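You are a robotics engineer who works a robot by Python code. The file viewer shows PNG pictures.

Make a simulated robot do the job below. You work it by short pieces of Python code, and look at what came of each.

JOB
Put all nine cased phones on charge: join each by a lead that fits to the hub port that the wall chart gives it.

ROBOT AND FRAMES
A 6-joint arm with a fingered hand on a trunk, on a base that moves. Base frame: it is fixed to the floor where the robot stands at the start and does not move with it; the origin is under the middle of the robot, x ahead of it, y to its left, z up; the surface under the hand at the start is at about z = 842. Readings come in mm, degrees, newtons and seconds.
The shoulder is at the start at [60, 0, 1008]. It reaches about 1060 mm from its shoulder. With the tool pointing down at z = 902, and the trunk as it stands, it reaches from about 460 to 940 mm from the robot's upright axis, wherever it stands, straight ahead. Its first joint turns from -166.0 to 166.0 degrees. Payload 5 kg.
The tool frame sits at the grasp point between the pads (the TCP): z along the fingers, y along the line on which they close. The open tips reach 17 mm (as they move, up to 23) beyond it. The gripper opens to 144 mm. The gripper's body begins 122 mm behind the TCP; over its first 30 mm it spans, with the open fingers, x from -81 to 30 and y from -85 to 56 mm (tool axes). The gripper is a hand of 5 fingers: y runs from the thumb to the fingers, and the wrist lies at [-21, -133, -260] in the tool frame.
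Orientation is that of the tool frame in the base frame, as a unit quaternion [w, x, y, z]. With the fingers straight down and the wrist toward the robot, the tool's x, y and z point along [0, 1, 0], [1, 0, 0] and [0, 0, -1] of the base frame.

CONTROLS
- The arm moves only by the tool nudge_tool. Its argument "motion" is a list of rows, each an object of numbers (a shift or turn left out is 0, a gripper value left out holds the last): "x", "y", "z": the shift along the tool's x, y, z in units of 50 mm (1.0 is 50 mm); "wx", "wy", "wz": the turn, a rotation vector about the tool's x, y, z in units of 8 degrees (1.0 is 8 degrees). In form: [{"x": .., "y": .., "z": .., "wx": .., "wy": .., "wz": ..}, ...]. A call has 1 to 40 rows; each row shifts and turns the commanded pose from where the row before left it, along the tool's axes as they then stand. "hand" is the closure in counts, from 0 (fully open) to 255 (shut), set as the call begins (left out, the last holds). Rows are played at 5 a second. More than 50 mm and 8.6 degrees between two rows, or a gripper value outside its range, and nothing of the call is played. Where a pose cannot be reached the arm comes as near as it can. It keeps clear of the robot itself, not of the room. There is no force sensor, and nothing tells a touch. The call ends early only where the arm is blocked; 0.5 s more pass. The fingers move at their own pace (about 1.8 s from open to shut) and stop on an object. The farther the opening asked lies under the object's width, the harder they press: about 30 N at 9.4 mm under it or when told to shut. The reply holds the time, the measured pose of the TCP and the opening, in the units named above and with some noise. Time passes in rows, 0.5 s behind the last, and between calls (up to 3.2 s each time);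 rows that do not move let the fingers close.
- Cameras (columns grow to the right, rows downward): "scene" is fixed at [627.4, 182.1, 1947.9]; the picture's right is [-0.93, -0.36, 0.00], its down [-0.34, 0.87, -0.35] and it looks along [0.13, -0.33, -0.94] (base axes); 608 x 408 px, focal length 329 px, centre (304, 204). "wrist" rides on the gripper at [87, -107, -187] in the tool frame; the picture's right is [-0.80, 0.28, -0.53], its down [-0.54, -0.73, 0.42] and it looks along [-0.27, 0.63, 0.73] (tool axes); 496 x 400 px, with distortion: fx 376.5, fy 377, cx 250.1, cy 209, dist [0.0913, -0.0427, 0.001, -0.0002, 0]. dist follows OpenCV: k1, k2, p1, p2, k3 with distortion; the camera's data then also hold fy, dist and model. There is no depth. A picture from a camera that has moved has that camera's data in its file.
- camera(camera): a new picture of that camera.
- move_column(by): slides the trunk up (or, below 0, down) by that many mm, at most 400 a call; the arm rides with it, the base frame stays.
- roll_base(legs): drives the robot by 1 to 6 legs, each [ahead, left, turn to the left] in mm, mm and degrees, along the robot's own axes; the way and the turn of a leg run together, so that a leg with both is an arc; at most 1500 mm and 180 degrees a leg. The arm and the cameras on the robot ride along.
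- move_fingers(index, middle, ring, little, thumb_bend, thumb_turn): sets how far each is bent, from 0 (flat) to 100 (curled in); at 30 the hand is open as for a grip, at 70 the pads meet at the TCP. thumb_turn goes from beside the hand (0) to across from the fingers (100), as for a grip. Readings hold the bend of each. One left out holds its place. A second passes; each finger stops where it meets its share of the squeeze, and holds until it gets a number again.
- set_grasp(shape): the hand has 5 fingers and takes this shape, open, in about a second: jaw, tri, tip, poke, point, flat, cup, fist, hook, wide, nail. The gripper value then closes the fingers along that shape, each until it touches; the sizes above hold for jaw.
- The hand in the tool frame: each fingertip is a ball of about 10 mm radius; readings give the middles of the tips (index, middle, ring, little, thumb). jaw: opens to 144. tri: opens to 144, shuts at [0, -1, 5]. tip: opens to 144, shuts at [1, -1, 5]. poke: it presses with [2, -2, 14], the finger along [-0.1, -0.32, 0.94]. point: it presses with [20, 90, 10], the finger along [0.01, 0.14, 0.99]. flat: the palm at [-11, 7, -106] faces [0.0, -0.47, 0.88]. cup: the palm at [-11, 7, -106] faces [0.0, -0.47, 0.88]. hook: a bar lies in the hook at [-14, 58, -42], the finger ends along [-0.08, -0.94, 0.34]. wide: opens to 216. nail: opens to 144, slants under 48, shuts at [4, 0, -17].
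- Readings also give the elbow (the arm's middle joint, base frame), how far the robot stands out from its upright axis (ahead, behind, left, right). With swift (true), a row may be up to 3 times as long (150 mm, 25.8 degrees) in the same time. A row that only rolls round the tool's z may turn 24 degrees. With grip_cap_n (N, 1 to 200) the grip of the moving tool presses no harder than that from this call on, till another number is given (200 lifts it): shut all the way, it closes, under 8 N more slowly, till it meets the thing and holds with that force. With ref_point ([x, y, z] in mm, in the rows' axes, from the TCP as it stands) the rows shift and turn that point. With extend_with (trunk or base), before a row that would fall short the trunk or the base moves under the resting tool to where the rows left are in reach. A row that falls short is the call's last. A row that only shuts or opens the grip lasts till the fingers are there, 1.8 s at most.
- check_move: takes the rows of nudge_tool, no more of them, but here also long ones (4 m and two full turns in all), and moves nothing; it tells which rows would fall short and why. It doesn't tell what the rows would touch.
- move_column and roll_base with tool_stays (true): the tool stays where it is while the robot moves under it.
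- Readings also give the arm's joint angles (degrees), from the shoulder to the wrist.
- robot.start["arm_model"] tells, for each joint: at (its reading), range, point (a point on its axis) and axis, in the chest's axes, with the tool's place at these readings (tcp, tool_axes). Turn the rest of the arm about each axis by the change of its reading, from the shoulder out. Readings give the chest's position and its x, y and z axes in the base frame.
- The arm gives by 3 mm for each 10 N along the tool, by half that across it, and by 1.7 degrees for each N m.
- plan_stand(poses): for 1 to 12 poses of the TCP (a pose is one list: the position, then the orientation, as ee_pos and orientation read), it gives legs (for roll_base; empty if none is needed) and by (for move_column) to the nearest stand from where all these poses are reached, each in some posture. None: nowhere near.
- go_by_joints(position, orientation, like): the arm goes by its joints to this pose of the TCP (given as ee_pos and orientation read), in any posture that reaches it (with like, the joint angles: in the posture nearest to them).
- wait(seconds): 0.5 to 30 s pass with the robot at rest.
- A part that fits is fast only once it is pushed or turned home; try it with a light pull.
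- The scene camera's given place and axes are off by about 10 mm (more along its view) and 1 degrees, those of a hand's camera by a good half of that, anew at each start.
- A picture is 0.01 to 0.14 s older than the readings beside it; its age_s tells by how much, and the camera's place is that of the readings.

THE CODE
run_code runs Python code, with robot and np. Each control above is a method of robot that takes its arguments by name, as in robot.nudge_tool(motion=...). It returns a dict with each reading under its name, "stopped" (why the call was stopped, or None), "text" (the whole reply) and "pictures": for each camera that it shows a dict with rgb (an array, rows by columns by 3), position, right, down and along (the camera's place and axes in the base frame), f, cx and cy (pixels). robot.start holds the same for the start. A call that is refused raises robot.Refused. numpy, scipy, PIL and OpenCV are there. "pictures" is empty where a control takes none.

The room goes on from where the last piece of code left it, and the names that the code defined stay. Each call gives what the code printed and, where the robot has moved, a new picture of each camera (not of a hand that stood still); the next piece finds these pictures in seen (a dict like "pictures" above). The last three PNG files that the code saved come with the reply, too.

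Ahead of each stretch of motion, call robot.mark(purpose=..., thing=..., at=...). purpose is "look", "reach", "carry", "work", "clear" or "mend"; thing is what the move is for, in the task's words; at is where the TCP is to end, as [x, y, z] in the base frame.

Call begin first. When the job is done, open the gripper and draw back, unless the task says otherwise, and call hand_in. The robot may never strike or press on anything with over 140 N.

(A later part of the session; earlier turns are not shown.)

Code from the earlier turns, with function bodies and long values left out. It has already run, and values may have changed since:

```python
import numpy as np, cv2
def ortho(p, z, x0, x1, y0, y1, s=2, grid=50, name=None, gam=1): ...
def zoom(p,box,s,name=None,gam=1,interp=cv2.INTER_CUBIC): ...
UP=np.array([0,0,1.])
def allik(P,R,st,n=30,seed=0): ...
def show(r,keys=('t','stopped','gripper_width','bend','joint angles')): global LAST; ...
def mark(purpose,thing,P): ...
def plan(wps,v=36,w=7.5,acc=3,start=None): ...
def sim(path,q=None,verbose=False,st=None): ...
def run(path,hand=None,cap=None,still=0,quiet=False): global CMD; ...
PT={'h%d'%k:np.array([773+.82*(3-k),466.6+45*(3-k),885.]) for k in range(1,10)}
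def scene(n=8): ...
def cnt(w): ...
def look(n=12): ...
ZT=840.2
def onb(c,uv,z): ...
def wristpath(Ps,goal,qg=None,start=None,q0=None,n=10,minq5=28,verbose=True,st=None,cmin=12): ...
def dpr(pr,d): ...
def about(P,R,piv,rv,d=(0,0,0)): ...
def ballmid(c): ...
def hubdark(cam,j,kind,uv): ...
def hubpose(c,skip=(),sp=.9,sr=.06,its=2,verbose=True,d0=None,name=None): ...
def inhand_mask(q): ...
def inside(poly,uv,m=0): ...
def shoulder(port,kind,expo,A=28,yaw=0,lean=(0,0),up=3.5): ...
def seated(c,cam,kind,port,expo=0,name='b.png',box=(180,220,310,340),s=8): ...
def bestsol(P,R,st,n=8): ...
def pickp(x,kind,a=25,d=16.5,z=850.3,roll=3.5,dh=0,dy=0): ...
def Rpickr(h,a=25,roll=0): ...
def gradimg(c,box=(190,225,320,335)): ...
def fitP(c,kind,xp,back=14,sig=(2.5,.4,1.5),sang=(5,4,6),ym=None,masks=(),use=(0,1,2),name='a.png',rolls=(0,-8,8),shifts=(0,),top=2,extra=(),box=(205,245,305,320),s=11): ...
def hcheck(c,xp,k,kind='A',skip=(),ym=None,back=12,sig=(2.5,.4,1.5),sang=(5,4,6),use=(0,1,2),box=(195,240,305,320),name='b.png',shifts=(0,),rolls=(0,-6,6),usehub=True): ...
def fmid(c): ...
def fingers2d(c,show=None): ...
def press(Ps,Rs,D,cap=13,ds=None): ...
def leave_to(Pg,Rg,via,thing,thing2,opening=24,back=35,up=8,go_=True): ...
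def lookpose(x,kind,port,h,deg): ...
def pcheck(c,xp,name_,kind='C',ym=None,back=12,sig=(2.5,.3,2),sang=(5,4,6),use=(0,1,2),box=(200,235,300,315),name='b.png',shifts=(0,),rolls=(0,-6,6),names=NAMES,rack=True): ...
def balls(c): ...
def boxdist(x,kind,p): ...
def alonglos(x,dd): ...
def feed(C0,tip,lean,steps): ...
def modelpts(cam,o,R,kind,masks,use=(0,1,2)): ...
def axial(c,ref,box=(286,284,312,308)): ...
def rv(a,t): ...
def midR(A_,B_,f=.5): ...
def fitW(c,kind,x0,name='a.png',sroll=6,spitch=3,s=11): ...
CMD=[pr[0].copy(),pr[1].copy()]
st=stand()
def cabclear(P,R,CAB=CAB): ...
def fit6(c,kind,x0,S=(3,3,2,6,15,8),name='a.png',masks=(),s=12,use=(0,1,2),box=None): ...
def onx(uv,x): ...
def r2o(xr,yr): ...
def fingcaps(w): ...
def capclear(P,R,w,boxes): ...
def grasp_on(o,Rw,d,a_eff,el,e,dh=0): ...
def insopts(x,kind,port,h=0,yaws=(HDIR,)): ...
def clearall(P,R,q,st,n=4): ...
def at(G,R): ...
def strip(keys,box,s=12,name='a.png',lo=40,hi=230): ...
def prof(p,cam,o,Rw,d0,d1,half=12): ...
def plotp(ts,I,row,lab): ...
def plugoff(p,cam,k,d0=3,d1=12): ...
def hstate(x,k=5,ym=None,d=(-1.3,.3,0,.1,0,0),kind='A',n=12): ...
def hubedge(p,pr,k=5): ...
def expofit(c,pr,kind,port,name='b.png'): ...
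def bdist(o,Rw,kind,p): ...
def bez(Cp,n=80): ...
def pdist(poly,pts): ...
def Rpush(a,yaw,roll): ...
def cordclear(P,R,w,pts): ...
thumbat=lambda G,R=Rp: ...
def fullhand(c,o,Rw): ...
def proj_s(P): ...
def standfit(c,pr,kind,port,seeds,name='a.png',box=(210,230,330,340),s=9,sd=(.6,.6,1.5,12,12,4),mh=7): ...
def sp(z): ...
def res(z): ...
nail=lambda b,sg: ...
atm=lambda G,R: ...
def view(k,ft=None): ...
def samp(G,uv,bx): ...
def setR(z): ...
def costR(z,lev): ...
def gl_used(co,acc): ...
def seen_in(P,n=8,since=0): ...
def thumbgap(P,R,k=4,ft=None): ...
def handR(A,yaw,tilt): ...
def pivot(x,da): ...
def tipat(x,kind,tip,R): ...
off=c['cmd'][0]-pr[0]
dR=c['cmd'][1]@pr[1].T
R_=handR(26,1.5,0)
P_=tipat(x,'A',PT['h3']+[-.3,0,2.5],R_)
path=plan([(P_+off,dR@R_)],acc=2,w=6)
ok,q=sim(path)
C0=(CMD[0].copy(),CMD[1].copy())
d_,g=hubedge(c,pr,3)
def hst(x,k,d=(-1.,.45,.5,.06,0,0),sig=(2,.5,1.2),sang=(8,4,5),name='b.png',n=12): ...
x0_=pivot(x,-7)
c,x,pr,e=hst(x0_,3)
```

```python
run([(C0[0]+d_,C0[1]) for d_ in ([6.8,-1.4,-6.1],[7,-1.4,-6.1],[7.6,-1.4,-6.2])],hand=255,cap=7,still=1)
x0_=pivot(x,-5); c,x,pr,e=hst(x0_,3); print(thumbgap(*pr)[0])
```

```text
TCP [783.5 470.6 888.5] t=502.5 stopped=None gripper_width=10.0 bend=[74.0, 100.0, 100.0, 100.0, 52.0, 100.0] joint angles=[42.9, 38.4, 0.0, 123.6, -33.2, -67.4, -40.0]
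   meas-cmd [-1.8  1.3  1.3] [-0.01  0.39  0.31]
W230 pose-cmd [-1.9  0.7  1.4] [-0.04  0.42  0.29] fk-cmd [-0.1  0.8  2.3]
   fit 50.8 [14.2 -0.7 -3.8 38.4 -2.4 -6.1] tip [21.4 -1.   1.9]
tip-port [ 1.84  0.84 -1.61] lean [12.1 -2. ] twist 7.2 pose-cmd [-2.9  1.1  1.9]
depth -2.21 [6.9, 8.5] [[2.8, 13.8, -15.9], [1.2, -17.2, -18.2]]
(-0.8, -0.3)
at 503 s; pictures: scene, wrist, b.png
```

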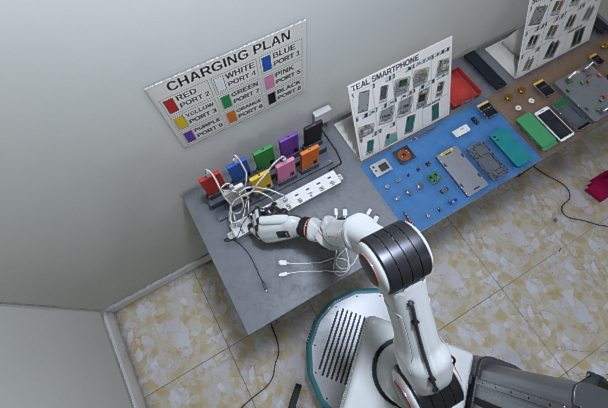

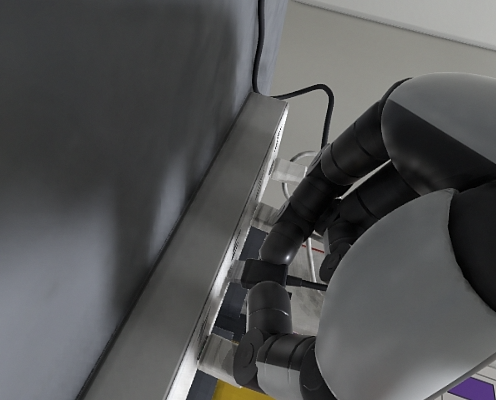

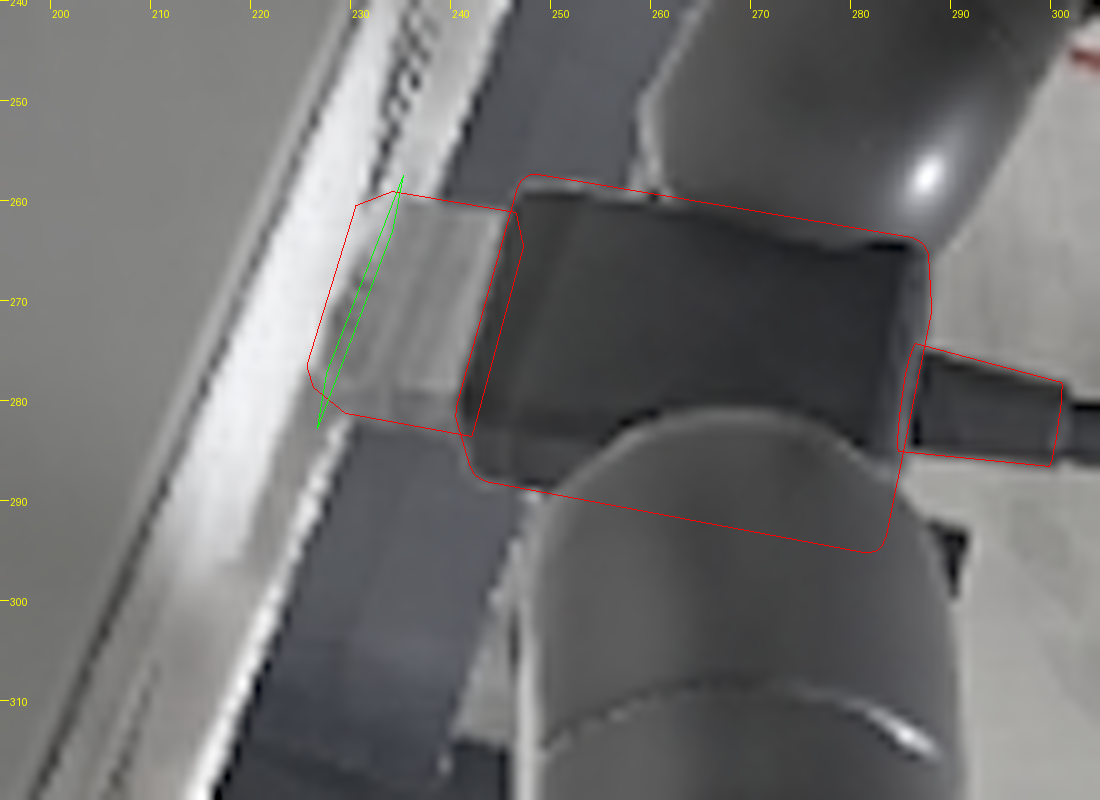

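```python
C1=(CMD[0].copy(),CMD[1].copy()); piv=PT['h3']+[0,0,20.]
run([about(*C1,piv,[0,0,r_],d=d_) for r_,d_ in ((-2,[.3,0,0]),(-4,[1,0,0]),(-4.5,[2,0,0]),(-4.5,[3,0,-.2]))],still=1)
x0_=pivot(x,-5); c,x,pr,e=hst(x0_,3); print(thumbgap(*pr)[0],thumbgap(*pr,2)[1:])
```

```text
TCP [783.1 469.9 888.3] t=503.6 stopped=None gripper_width=10.5 bend=[74.0, 100.0, 100.0, 100.0, 52.0, 100.0] joint angles=[40.8, 38.1, 0.0, 125.2, -25.9, -67.2, -42.6]
   meas-cmd [-5.2  1.6  1.3] [0.28 0.3  0.54]
W231 pose-cmd [-4.3  1.2  1.8] [0.28 0.24 0.54] fk-cmd [-2.7  1.8  1.6]
   fit 51.8 [14.  -0.9 -3.9 38.  -2.4 -6.3] tip [21.3 -1.2  1.8]
tip-port [ 2.41  0.85 -1.17] lean [11.7 -2.6] twist 3.1 pose-cmd [-5.3  1.6  2.3]
depth -1.05 [7.5, 8.5] [[2.8, 13.8, -15.9], [1.7, -18.0, -18.1]]
(0.7, 2.5) [(4.4, 8.5), (3.8, 7.1)]
at 504 s; pictures: scene, wrist, b.png
```

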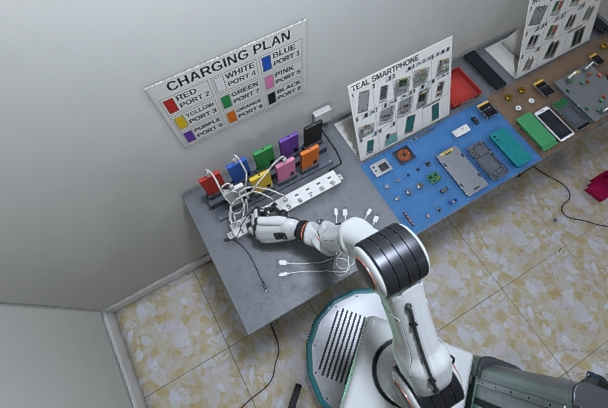

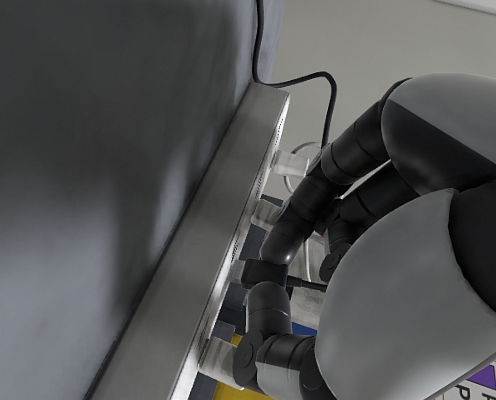

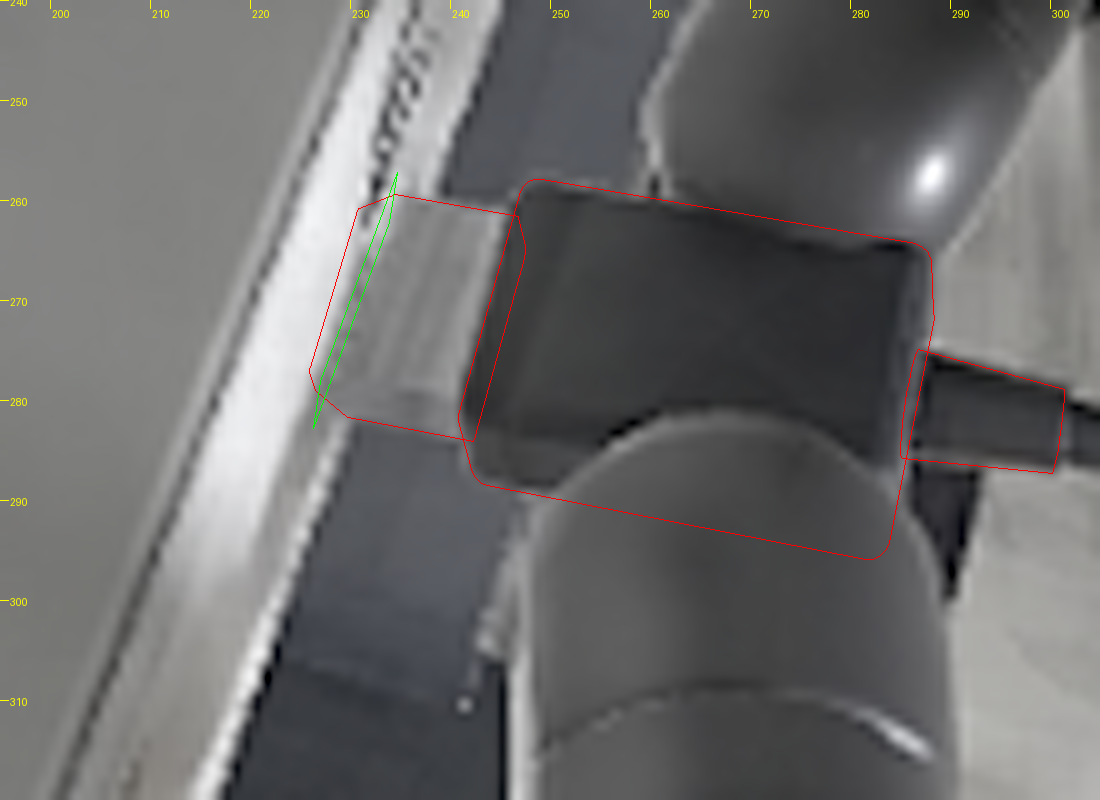

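```python
P1,R1=CMD[0].copy(),CMD[1].copy()
Pd,Rd=pickp([603,420,200],'A',a=28,d=16.5,z=851.5,roll=0); q=allik(Pd,Rd,st,14); print(Pd,[clearall(Pd,Rd,q_,st,3) for q_ in q if q_[5]<0])
pre=[(P1+[-5.5,1,1.5],R1),(P1+[-7.5,1,7],R1),(P1+[-13,1,20],R1)]
W=wristpath([(730,462,922),(670,442,905),(Pd+[6,2,32])],(Pd+UP*6,Rd),start=pre[-1])
path=pre+plan(W+[(Pd,Rd)],start=pre[-1],v=30); ok,q=sim(path); assert ok
mark('mend','hub plug of the black lead, gripped anew',Pd); run(path,hand=255,cap=11)
c=look(8); zoom(c,(0,0,496,400),2,'b.png',gam=.7)
x=fitP(c,'A',x,back=14,sig=(2,1,2),sang=(8,6,8),name='a.png'); print(ballmid(c))
```

```text
[613.97 424.2  834.89] []
  wristpath turn 108 (direct 95) clear 40 (45, -25) [[2, 31, -4], [11, 41, -15], [16, 53, -16], [15, 74, -4], [15, 102, 3]]
  sim: rows 20 err 0.0 jump 15 margin 19 q5 40..104 clear 8 ('curl2', 'table') q [  40.   57.    0.   76. -122. -104.  100.]
TCP [614.1 423.5 834.1] t=508.1 stopped=None gripper_width=9.2 bend=[74.0, 100.0, 100.0, 100.0, 52.0, 100.0] joint angles=[40.1, 57.0, 0.0, 76.1, -122.4, -104.1, 100.1]
   meas-cmd [ 0.2 -0.7 -0.8] [-0.2   0.04  0.08]
W232 pose-cmd [ 0.3 -0.5 -0.1] [-0.21  0.06  0.06] fk-cmd [1.4 0.4 1.1]
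   fit 50.7 [14.4 -1.2 -2.5 37.7 -4.   1.5] tip [21.6 -1.8  3.1]
   fit 50.5 [14.5 -1.3 -2.8 37.9 -4.4  1.6] tip [21.7 -2.   2.8]
(array([612.58, 437.79, 849.67]), array([625.79, 408.77, 852.66]))
at 508 s; pictures: scene, wrist, b.png, a.png
```

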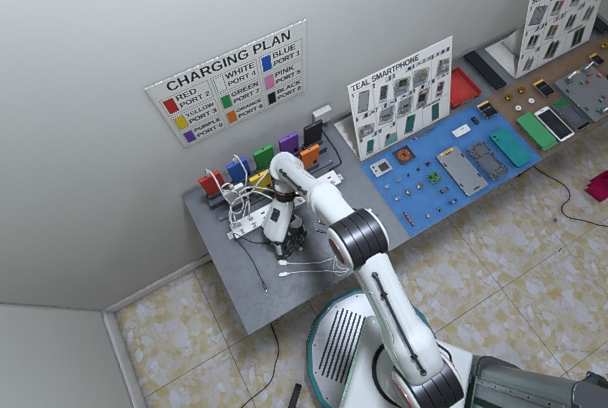

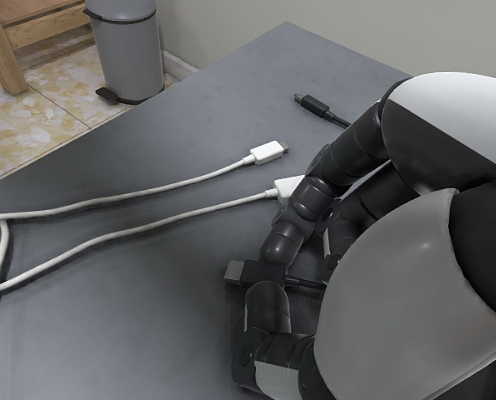

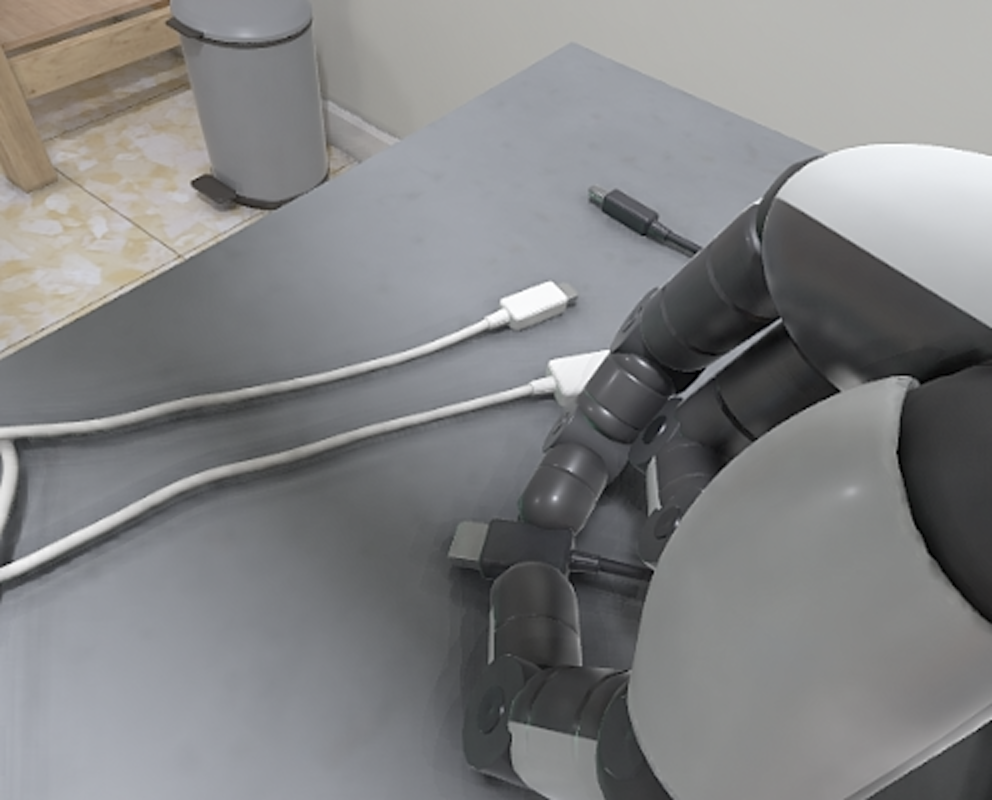

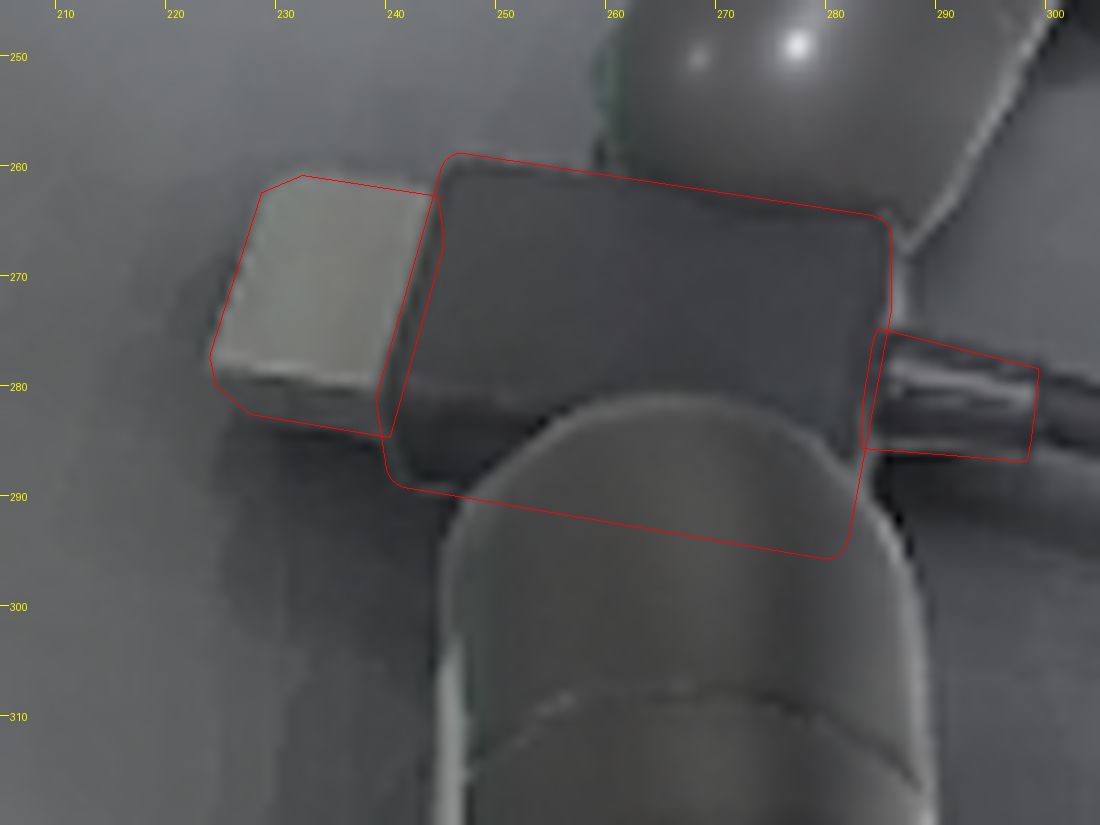

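```python
run([(CMD[0]+UP*1,CMD[1])],hand=cnt(23))
c=look(8); print(np.round(LAST['fingertips'],1)[[0,4]],ballmid(c))
x6,(o6,R6),_=fit6(c,'A',[602,418,ZT+4.3,-157,0,-2],S=(3,3,1,8,10,8),name='a.png')
```

```text
TCP [614.  423.5 834.2] t=508.8 stopped=None gripper_width=20.2 bend=[72.0, 94.0, 96.0, 98.0, 48.0, 100.0] joint angles=[40.1, 56.9, 0.0, 76.3, -122.4, -104.0, 99.9]
   meas-cmd [ 0.  -0.7 -1.7] [-0.02  0.01  0.16]
W233 pose-cmd [ 0.3 -0.6 -1.1] [-0.1   0.01  0.09] fk-cmd [0.7 0.7 0.1]
[[  3.3  22.6 -16. ]
 [  3.  -22.1 -17.8]] (array([610.78, 446.48, 850.47]), array([627.17, 404.88, 851.99]))
   6-fit 29.1 [ 599.3  423.1  844.9 -158.4    4.7   -3.5]
at 510 s; pictures: scene, wrist, a.png
```

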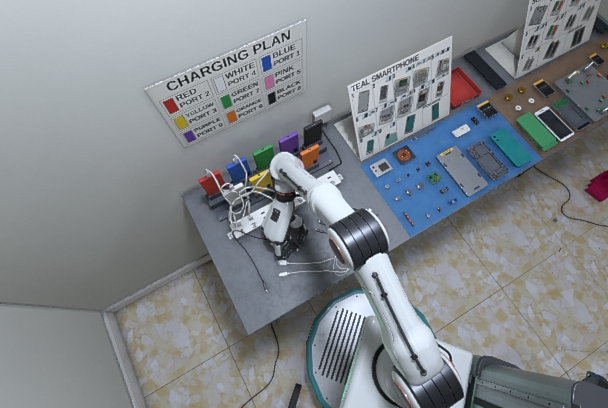

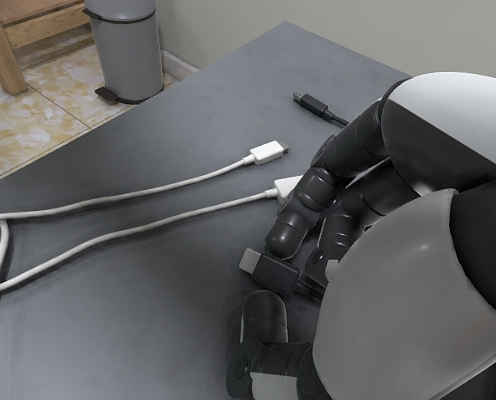

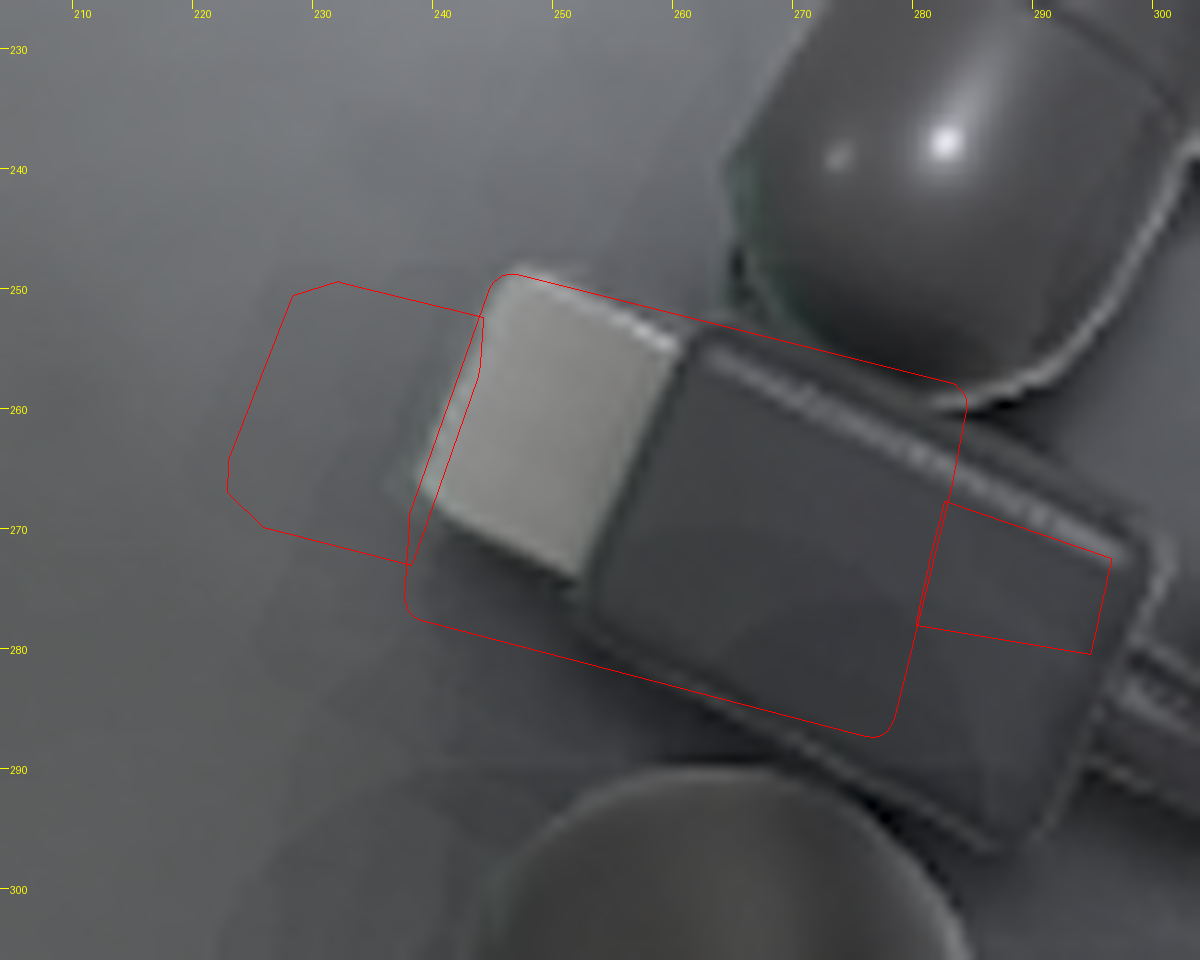

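```python
res=[]
for rl,nm in ((-50,'a.png'),(50,'b.png')):
    g_=onb(c,(256.5,265),ZT+8); x6,(o6,R6),s_=fit6(c,'A',[g_[0],g_[1],ZT+8,-165,rl,0],S=(3,3,2,10,14,10),name=nm); print(fullhand(c,o6,R6).round(1),[round(float(bdist(o6,R6,'A',b)),1) for b in ballmid(c)])
```

```text
6-fit 68.6 [ 607.8  426.4  848.1 -170.5  -41.9    1.8]
[ 10.7   4.8  -9.3  26.2  10.6 -42.4] [11.2, 17.5]
   6-fit 35.9 [ 607.7  427.4  849.2 -163.6   54.7    1.9]
[ 11.    5.7 -10.4  26.2   3.7  54.5] [11.2, 19.6]
at 510 s; pictures: a.png, b.png
```

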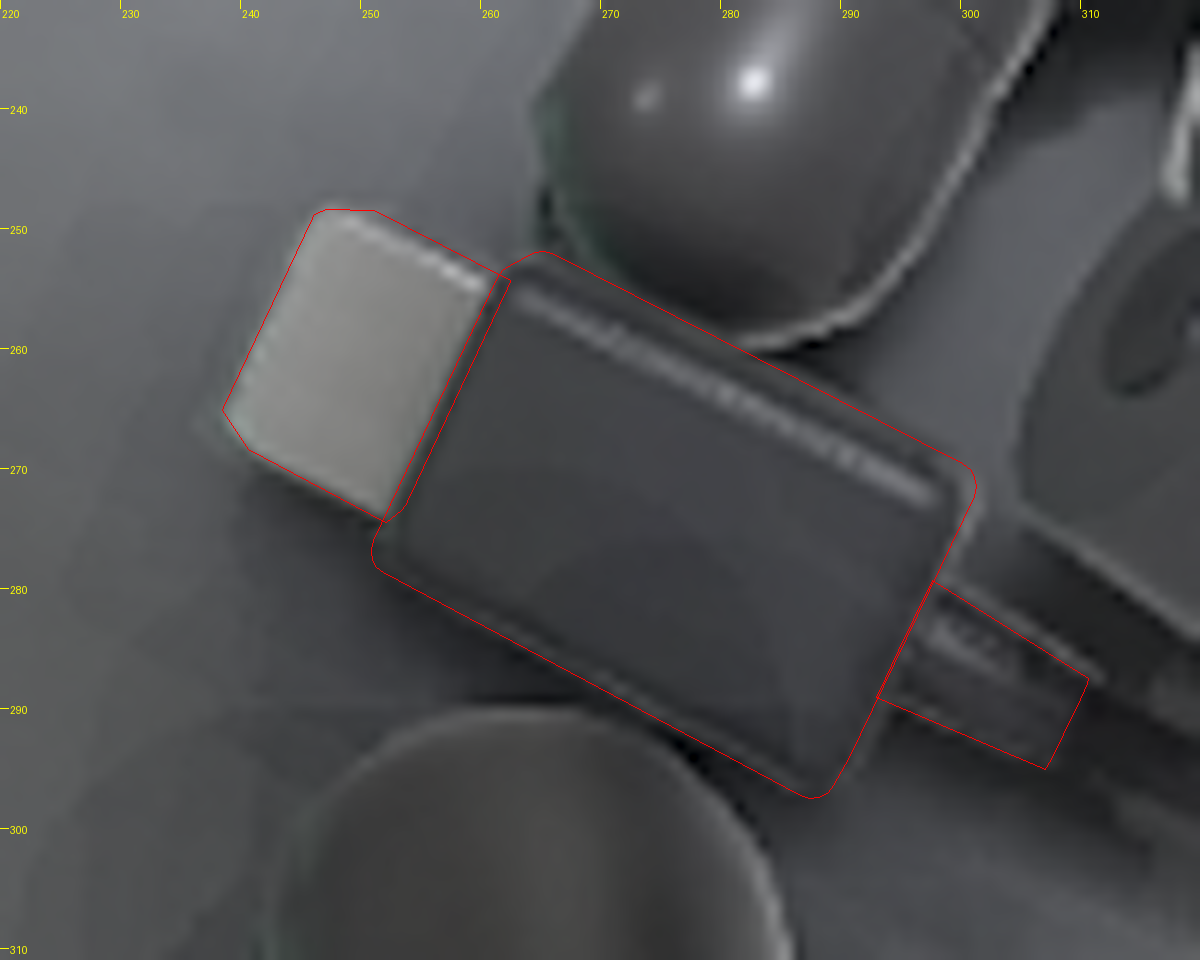

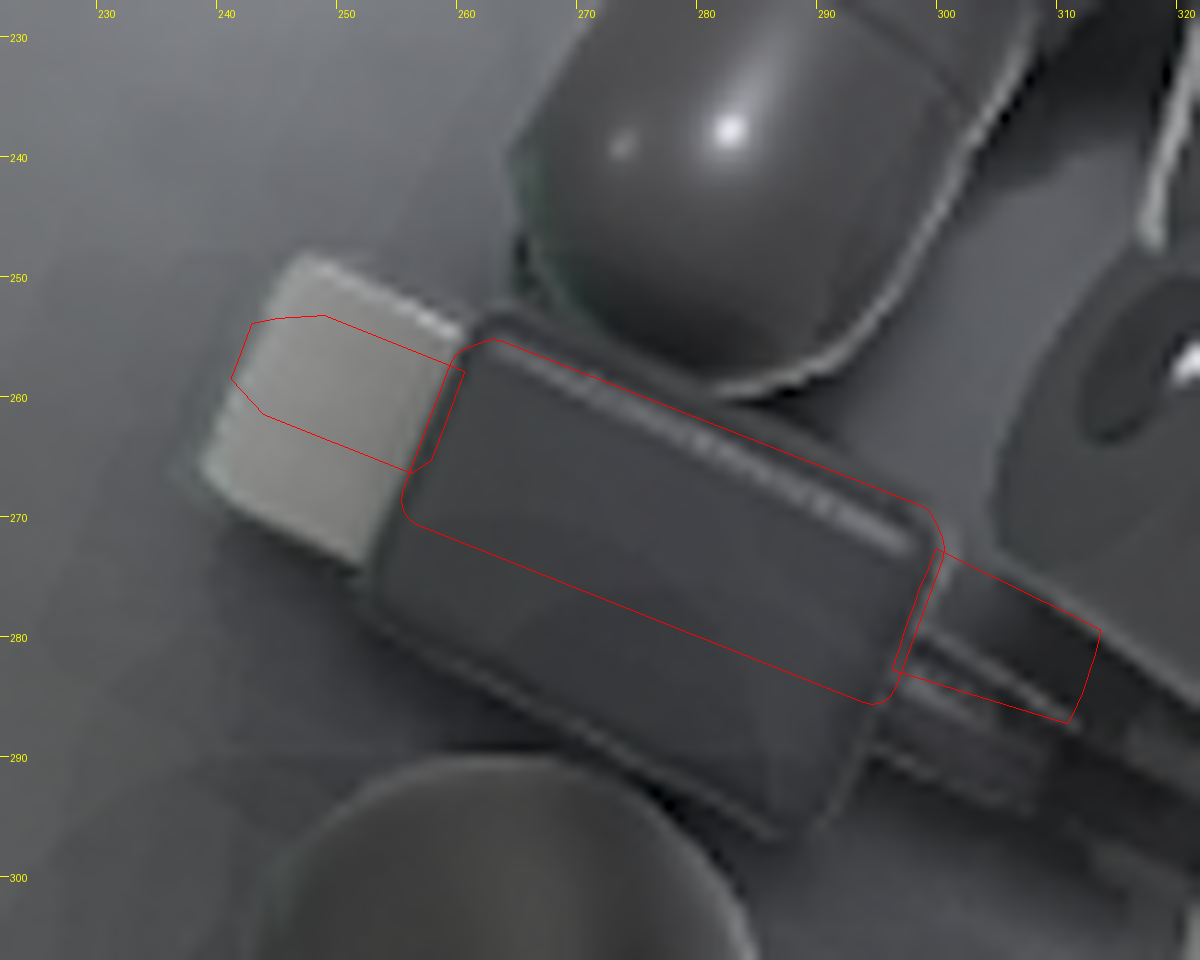

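```python
Pp,Rp_=pickp([608,428,190],'A',a=23,d=18,z=850.3,roll=0,dh=2)
P1,R1=CMD[0].copy(),CMD[1].copy()
path=[(P1+R1[:,1]*3+UP*0,R1),(P1+R1[:,1]*4.5+UP*5+[3,1,0],midR(R1,Rp_,.4)),(Pp+UP*12+Rp_[:,1]*2.5,midR(R1,Rp_,.8)),(Pp+UP*12+Rp_[:,1]*2,Rp_)]
ok,q=sim(path); assert ok; run(path,hand=cnt(27))
c=look(8); print(np.round(LAST['fingertips'],1)[[0,4]],ballmid(c))
for rl,nm in ((-40,'a.png'),(0,'b.png')):
    x6,(o6,R6),s_=fit6(c,'A',[608,427,ZT+(8 if rl else 4.3),-170,rl,0],S=(3,3,2,10,14,10),name=nm); print(fullhand(c,o6,R6).round(1),[round(float(bdist(o6,R6,'A',b)),1) for b in ballmid(c)])
```

```text
sim: rows 4 err 0.0 jump 4 margin 42 q5 95..104 clear 9 ('curl2', 'table') q [  42.   52.    0.   83. -121.  -95.   96.]
TCP [623.  433.2 844.5] t=510.7 stopped=None gripper_width=26.4 bend=[72.0, 93.0, 95.0, 96.0, 48.0, 100.0] joint angles=[42.0, 51.6, 0.0, 83.0, -121.1, -94.6, 95.8]
   meas-cmd [ 1.   0.6 -0.8] [-0.11 -0.07  0.13]
W234 pose-cmd [ 0.6  0.1 -1.4] [-0.06 -0.04  0.13] fk-cmd [ 1.3  0.8 -0. ]
[[  3.6  24.2 -15.7]
 [  2.8 -24.9 -17.9]] (array([620.33, 456.96, 859.75]), array([632.21, 409.29, 861.53]))
   6-fit 17.7 [ 607.2  429.4  847.9 -173.   -27.9    5.1]
[ 16.1   0.1   2.6  17.8   5.1 -28.4] [21.1, 21.3]
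   6-fit 14.4 [ 607.1  430.   843.5 -173.9   -5.5   -3. ]
[14.4  0.6  6.5 26.   6.  -5.3] [21.2, 20.7]
at 511 s; pictures: scene, wrist, a.png, b.png
```

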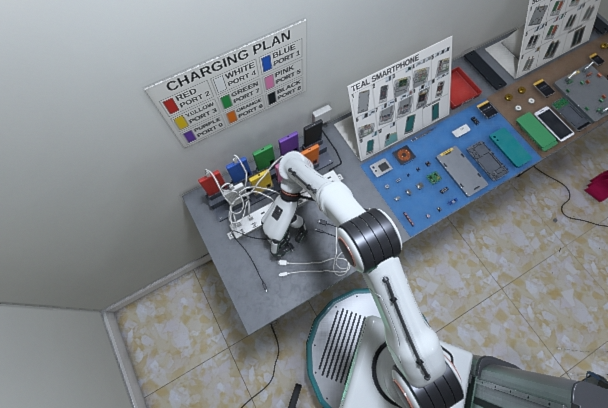

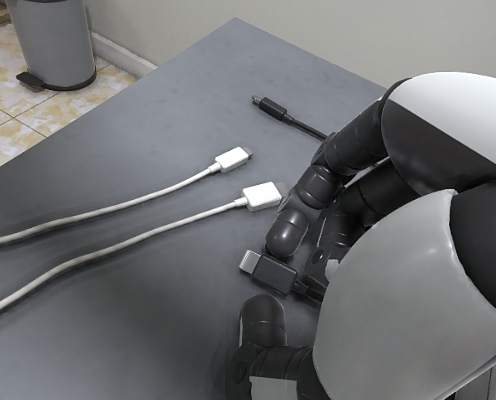

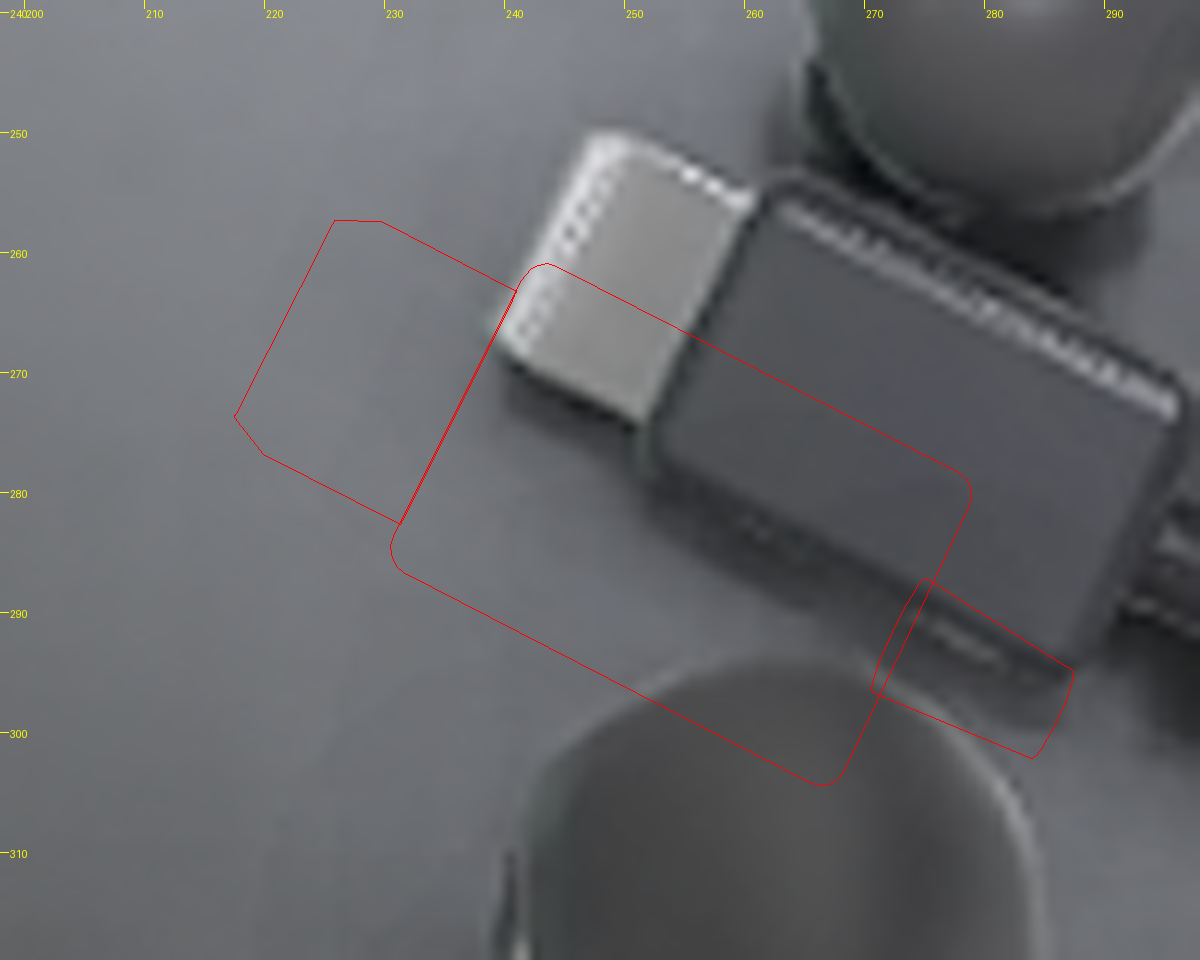

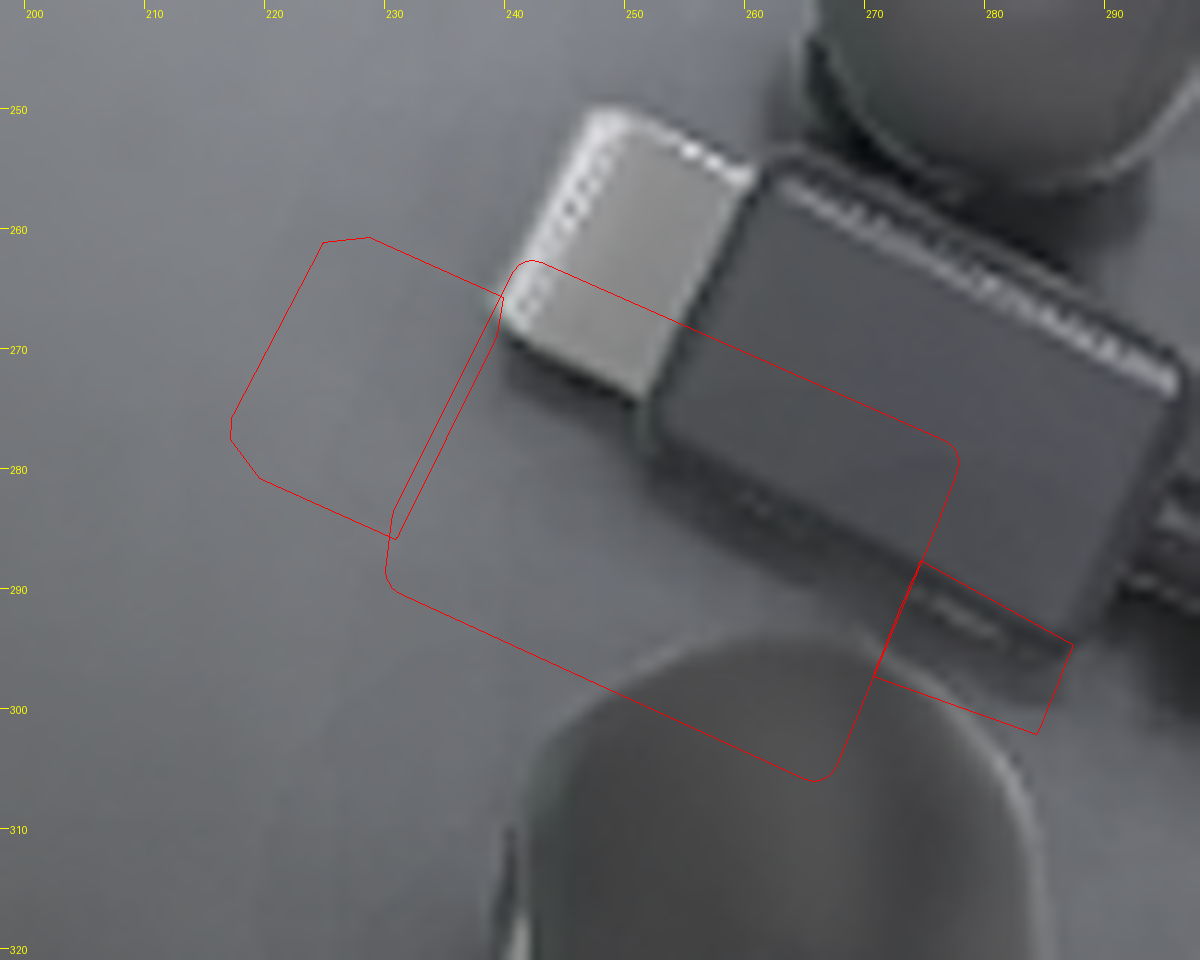

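```python
g_=onb(c,(256,265),ZT+8); x6,(o6,R6),s_=fit6(c,'A',[g_[0],g_[1],ZT+8,-178,-40,0],S=(3,3,2,10,14,10),name='a.png'); print(fullhand(c,o6,R6).round(1),[round(float(bdist(o6,R6,'A',b)),1) for b in ballmid(c)])
zoom(c,(220,190,380,350),6,'b.png',gam=.6); sc=scene(); ortho(sc,ZT+4,440,800,300,700,s=2.5,name='c.png')
```

```text
6-fit 83.4 [ 614.8  441.1  847.5 -181.6  -41.1   -6.6]
[  6.8   9.9  -1.   29.7  13.7 -39.5] [11.9, 26.9]
at 511 s; pictures: a.png, b.png, c.png
```

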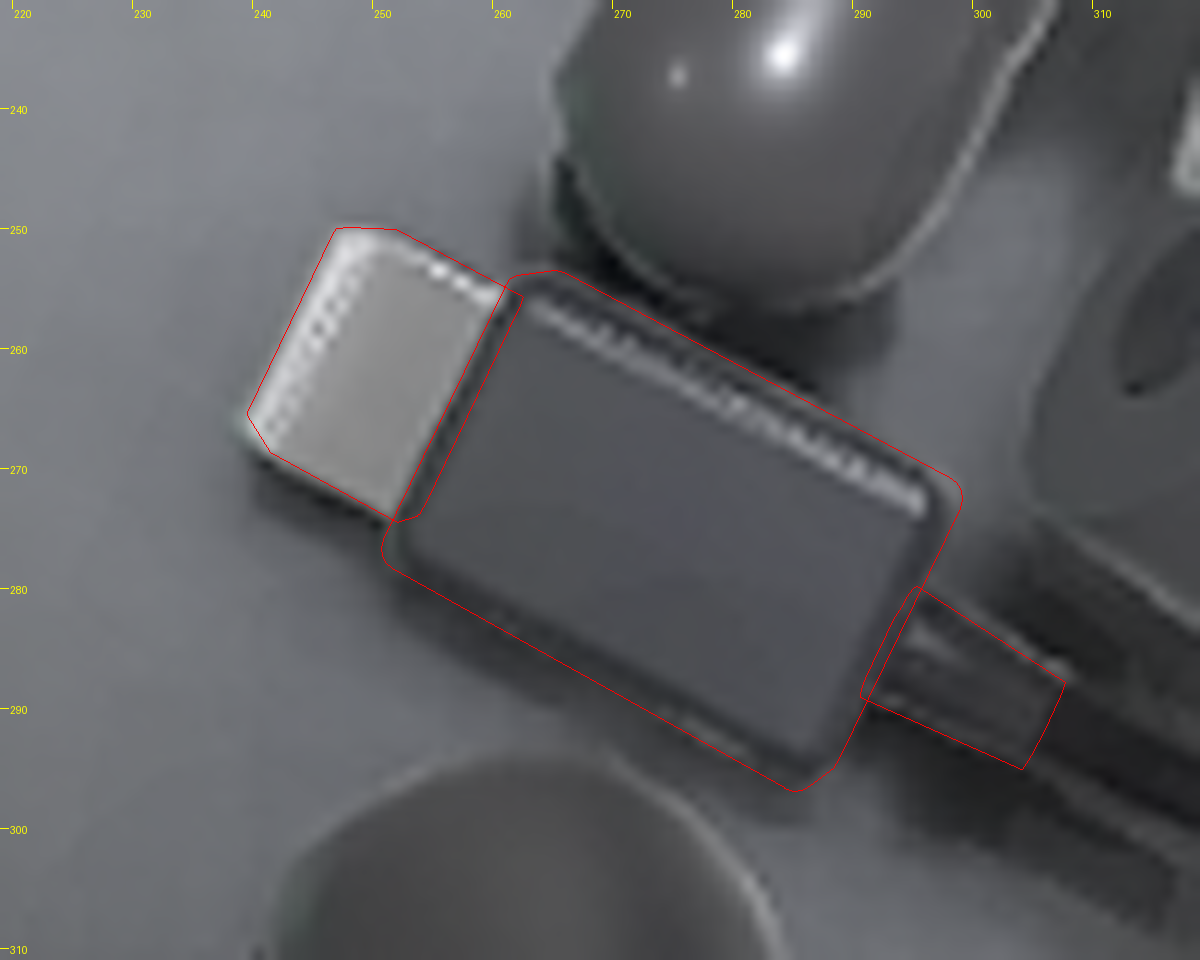

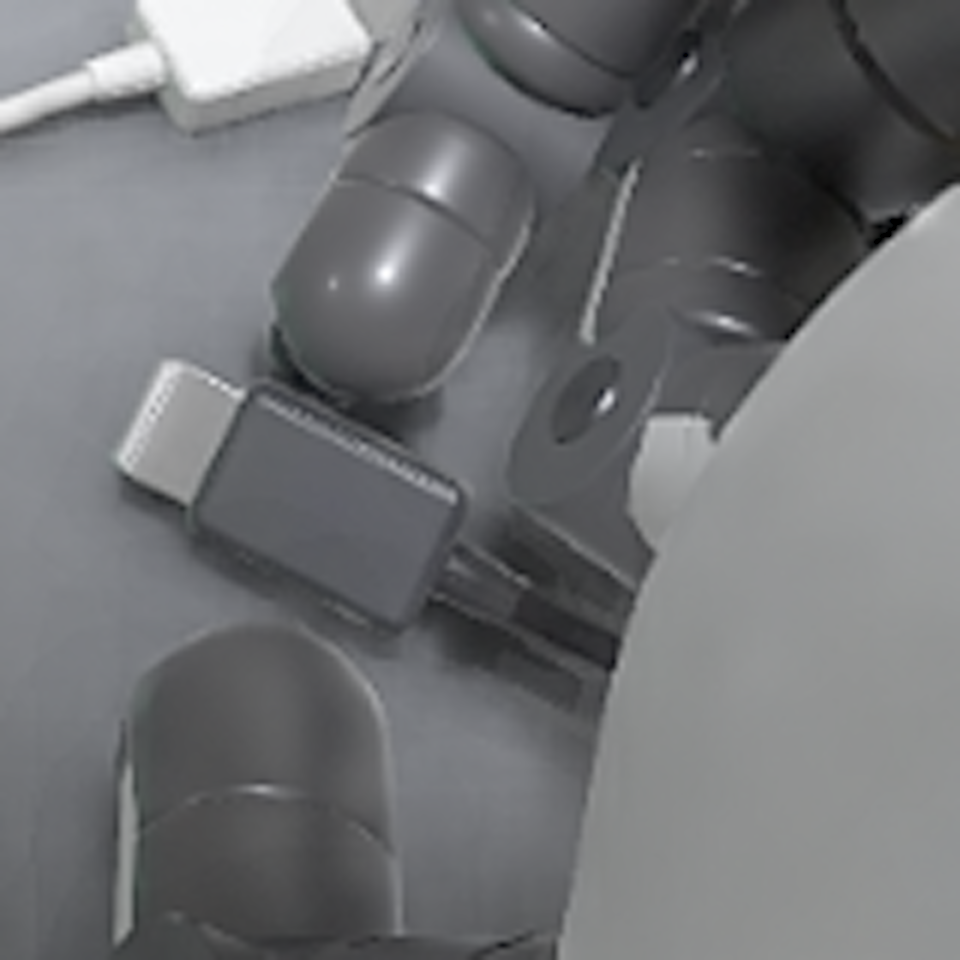

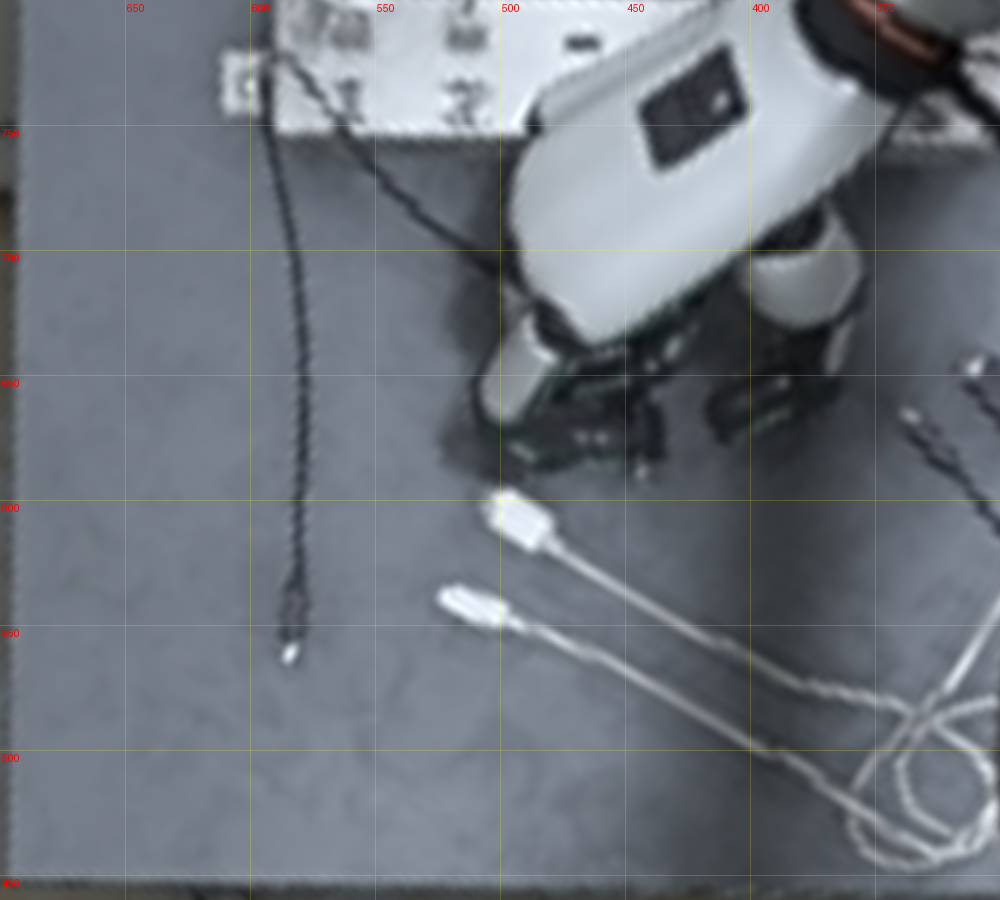

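```python
P1=CMD[0].copy(); Pp,Rp_=pickp([618,450,202],'A',a=22,d=18,z=850.3,roll=0)
path=plan([(P1+UP*20+[0,3,0],midR(CMD[1],Rp_,.5)),(Pp+UP*36+[3,-6,0],Rp_)],v=14,acc=2); ok,q=sim(path); assert ok; run(path)
c=look(8); zoom(c,(170,190,380,370),5,'b.png',gam=.6); sc=scene(); ortho(sc,ZT+4,440,800,300,700,s=2.5,name='c.png')
```

```text
sim: rows 4 err 0.0 jump 3 margin 43 q5 96..102 clear 30 ('curl2', 'table') q [  38.   52.    0.   77. -121. -102.   97.]
TCP [634.6 450.2 869. ] t=512.1 stopped=None gripper_width=26.4 bend=[72.0, 93.0, 95.0, 96.0, 48.0, 100.0] joint angles=[38.1, 52.3, 0.0, 77.1, -121.1, -102.9, 97.5]
   meas-cmd [-0.2  0.4 -0.3] [-0.11  0.23  0.13]
W235 pose-cmd [0.1 0.4 0. ] [-0.13  0.27  0.06] fk-cmd [0.7 0.3 0.9]
at 512 s; pictures: scene, wrist, b.png, c.png
```

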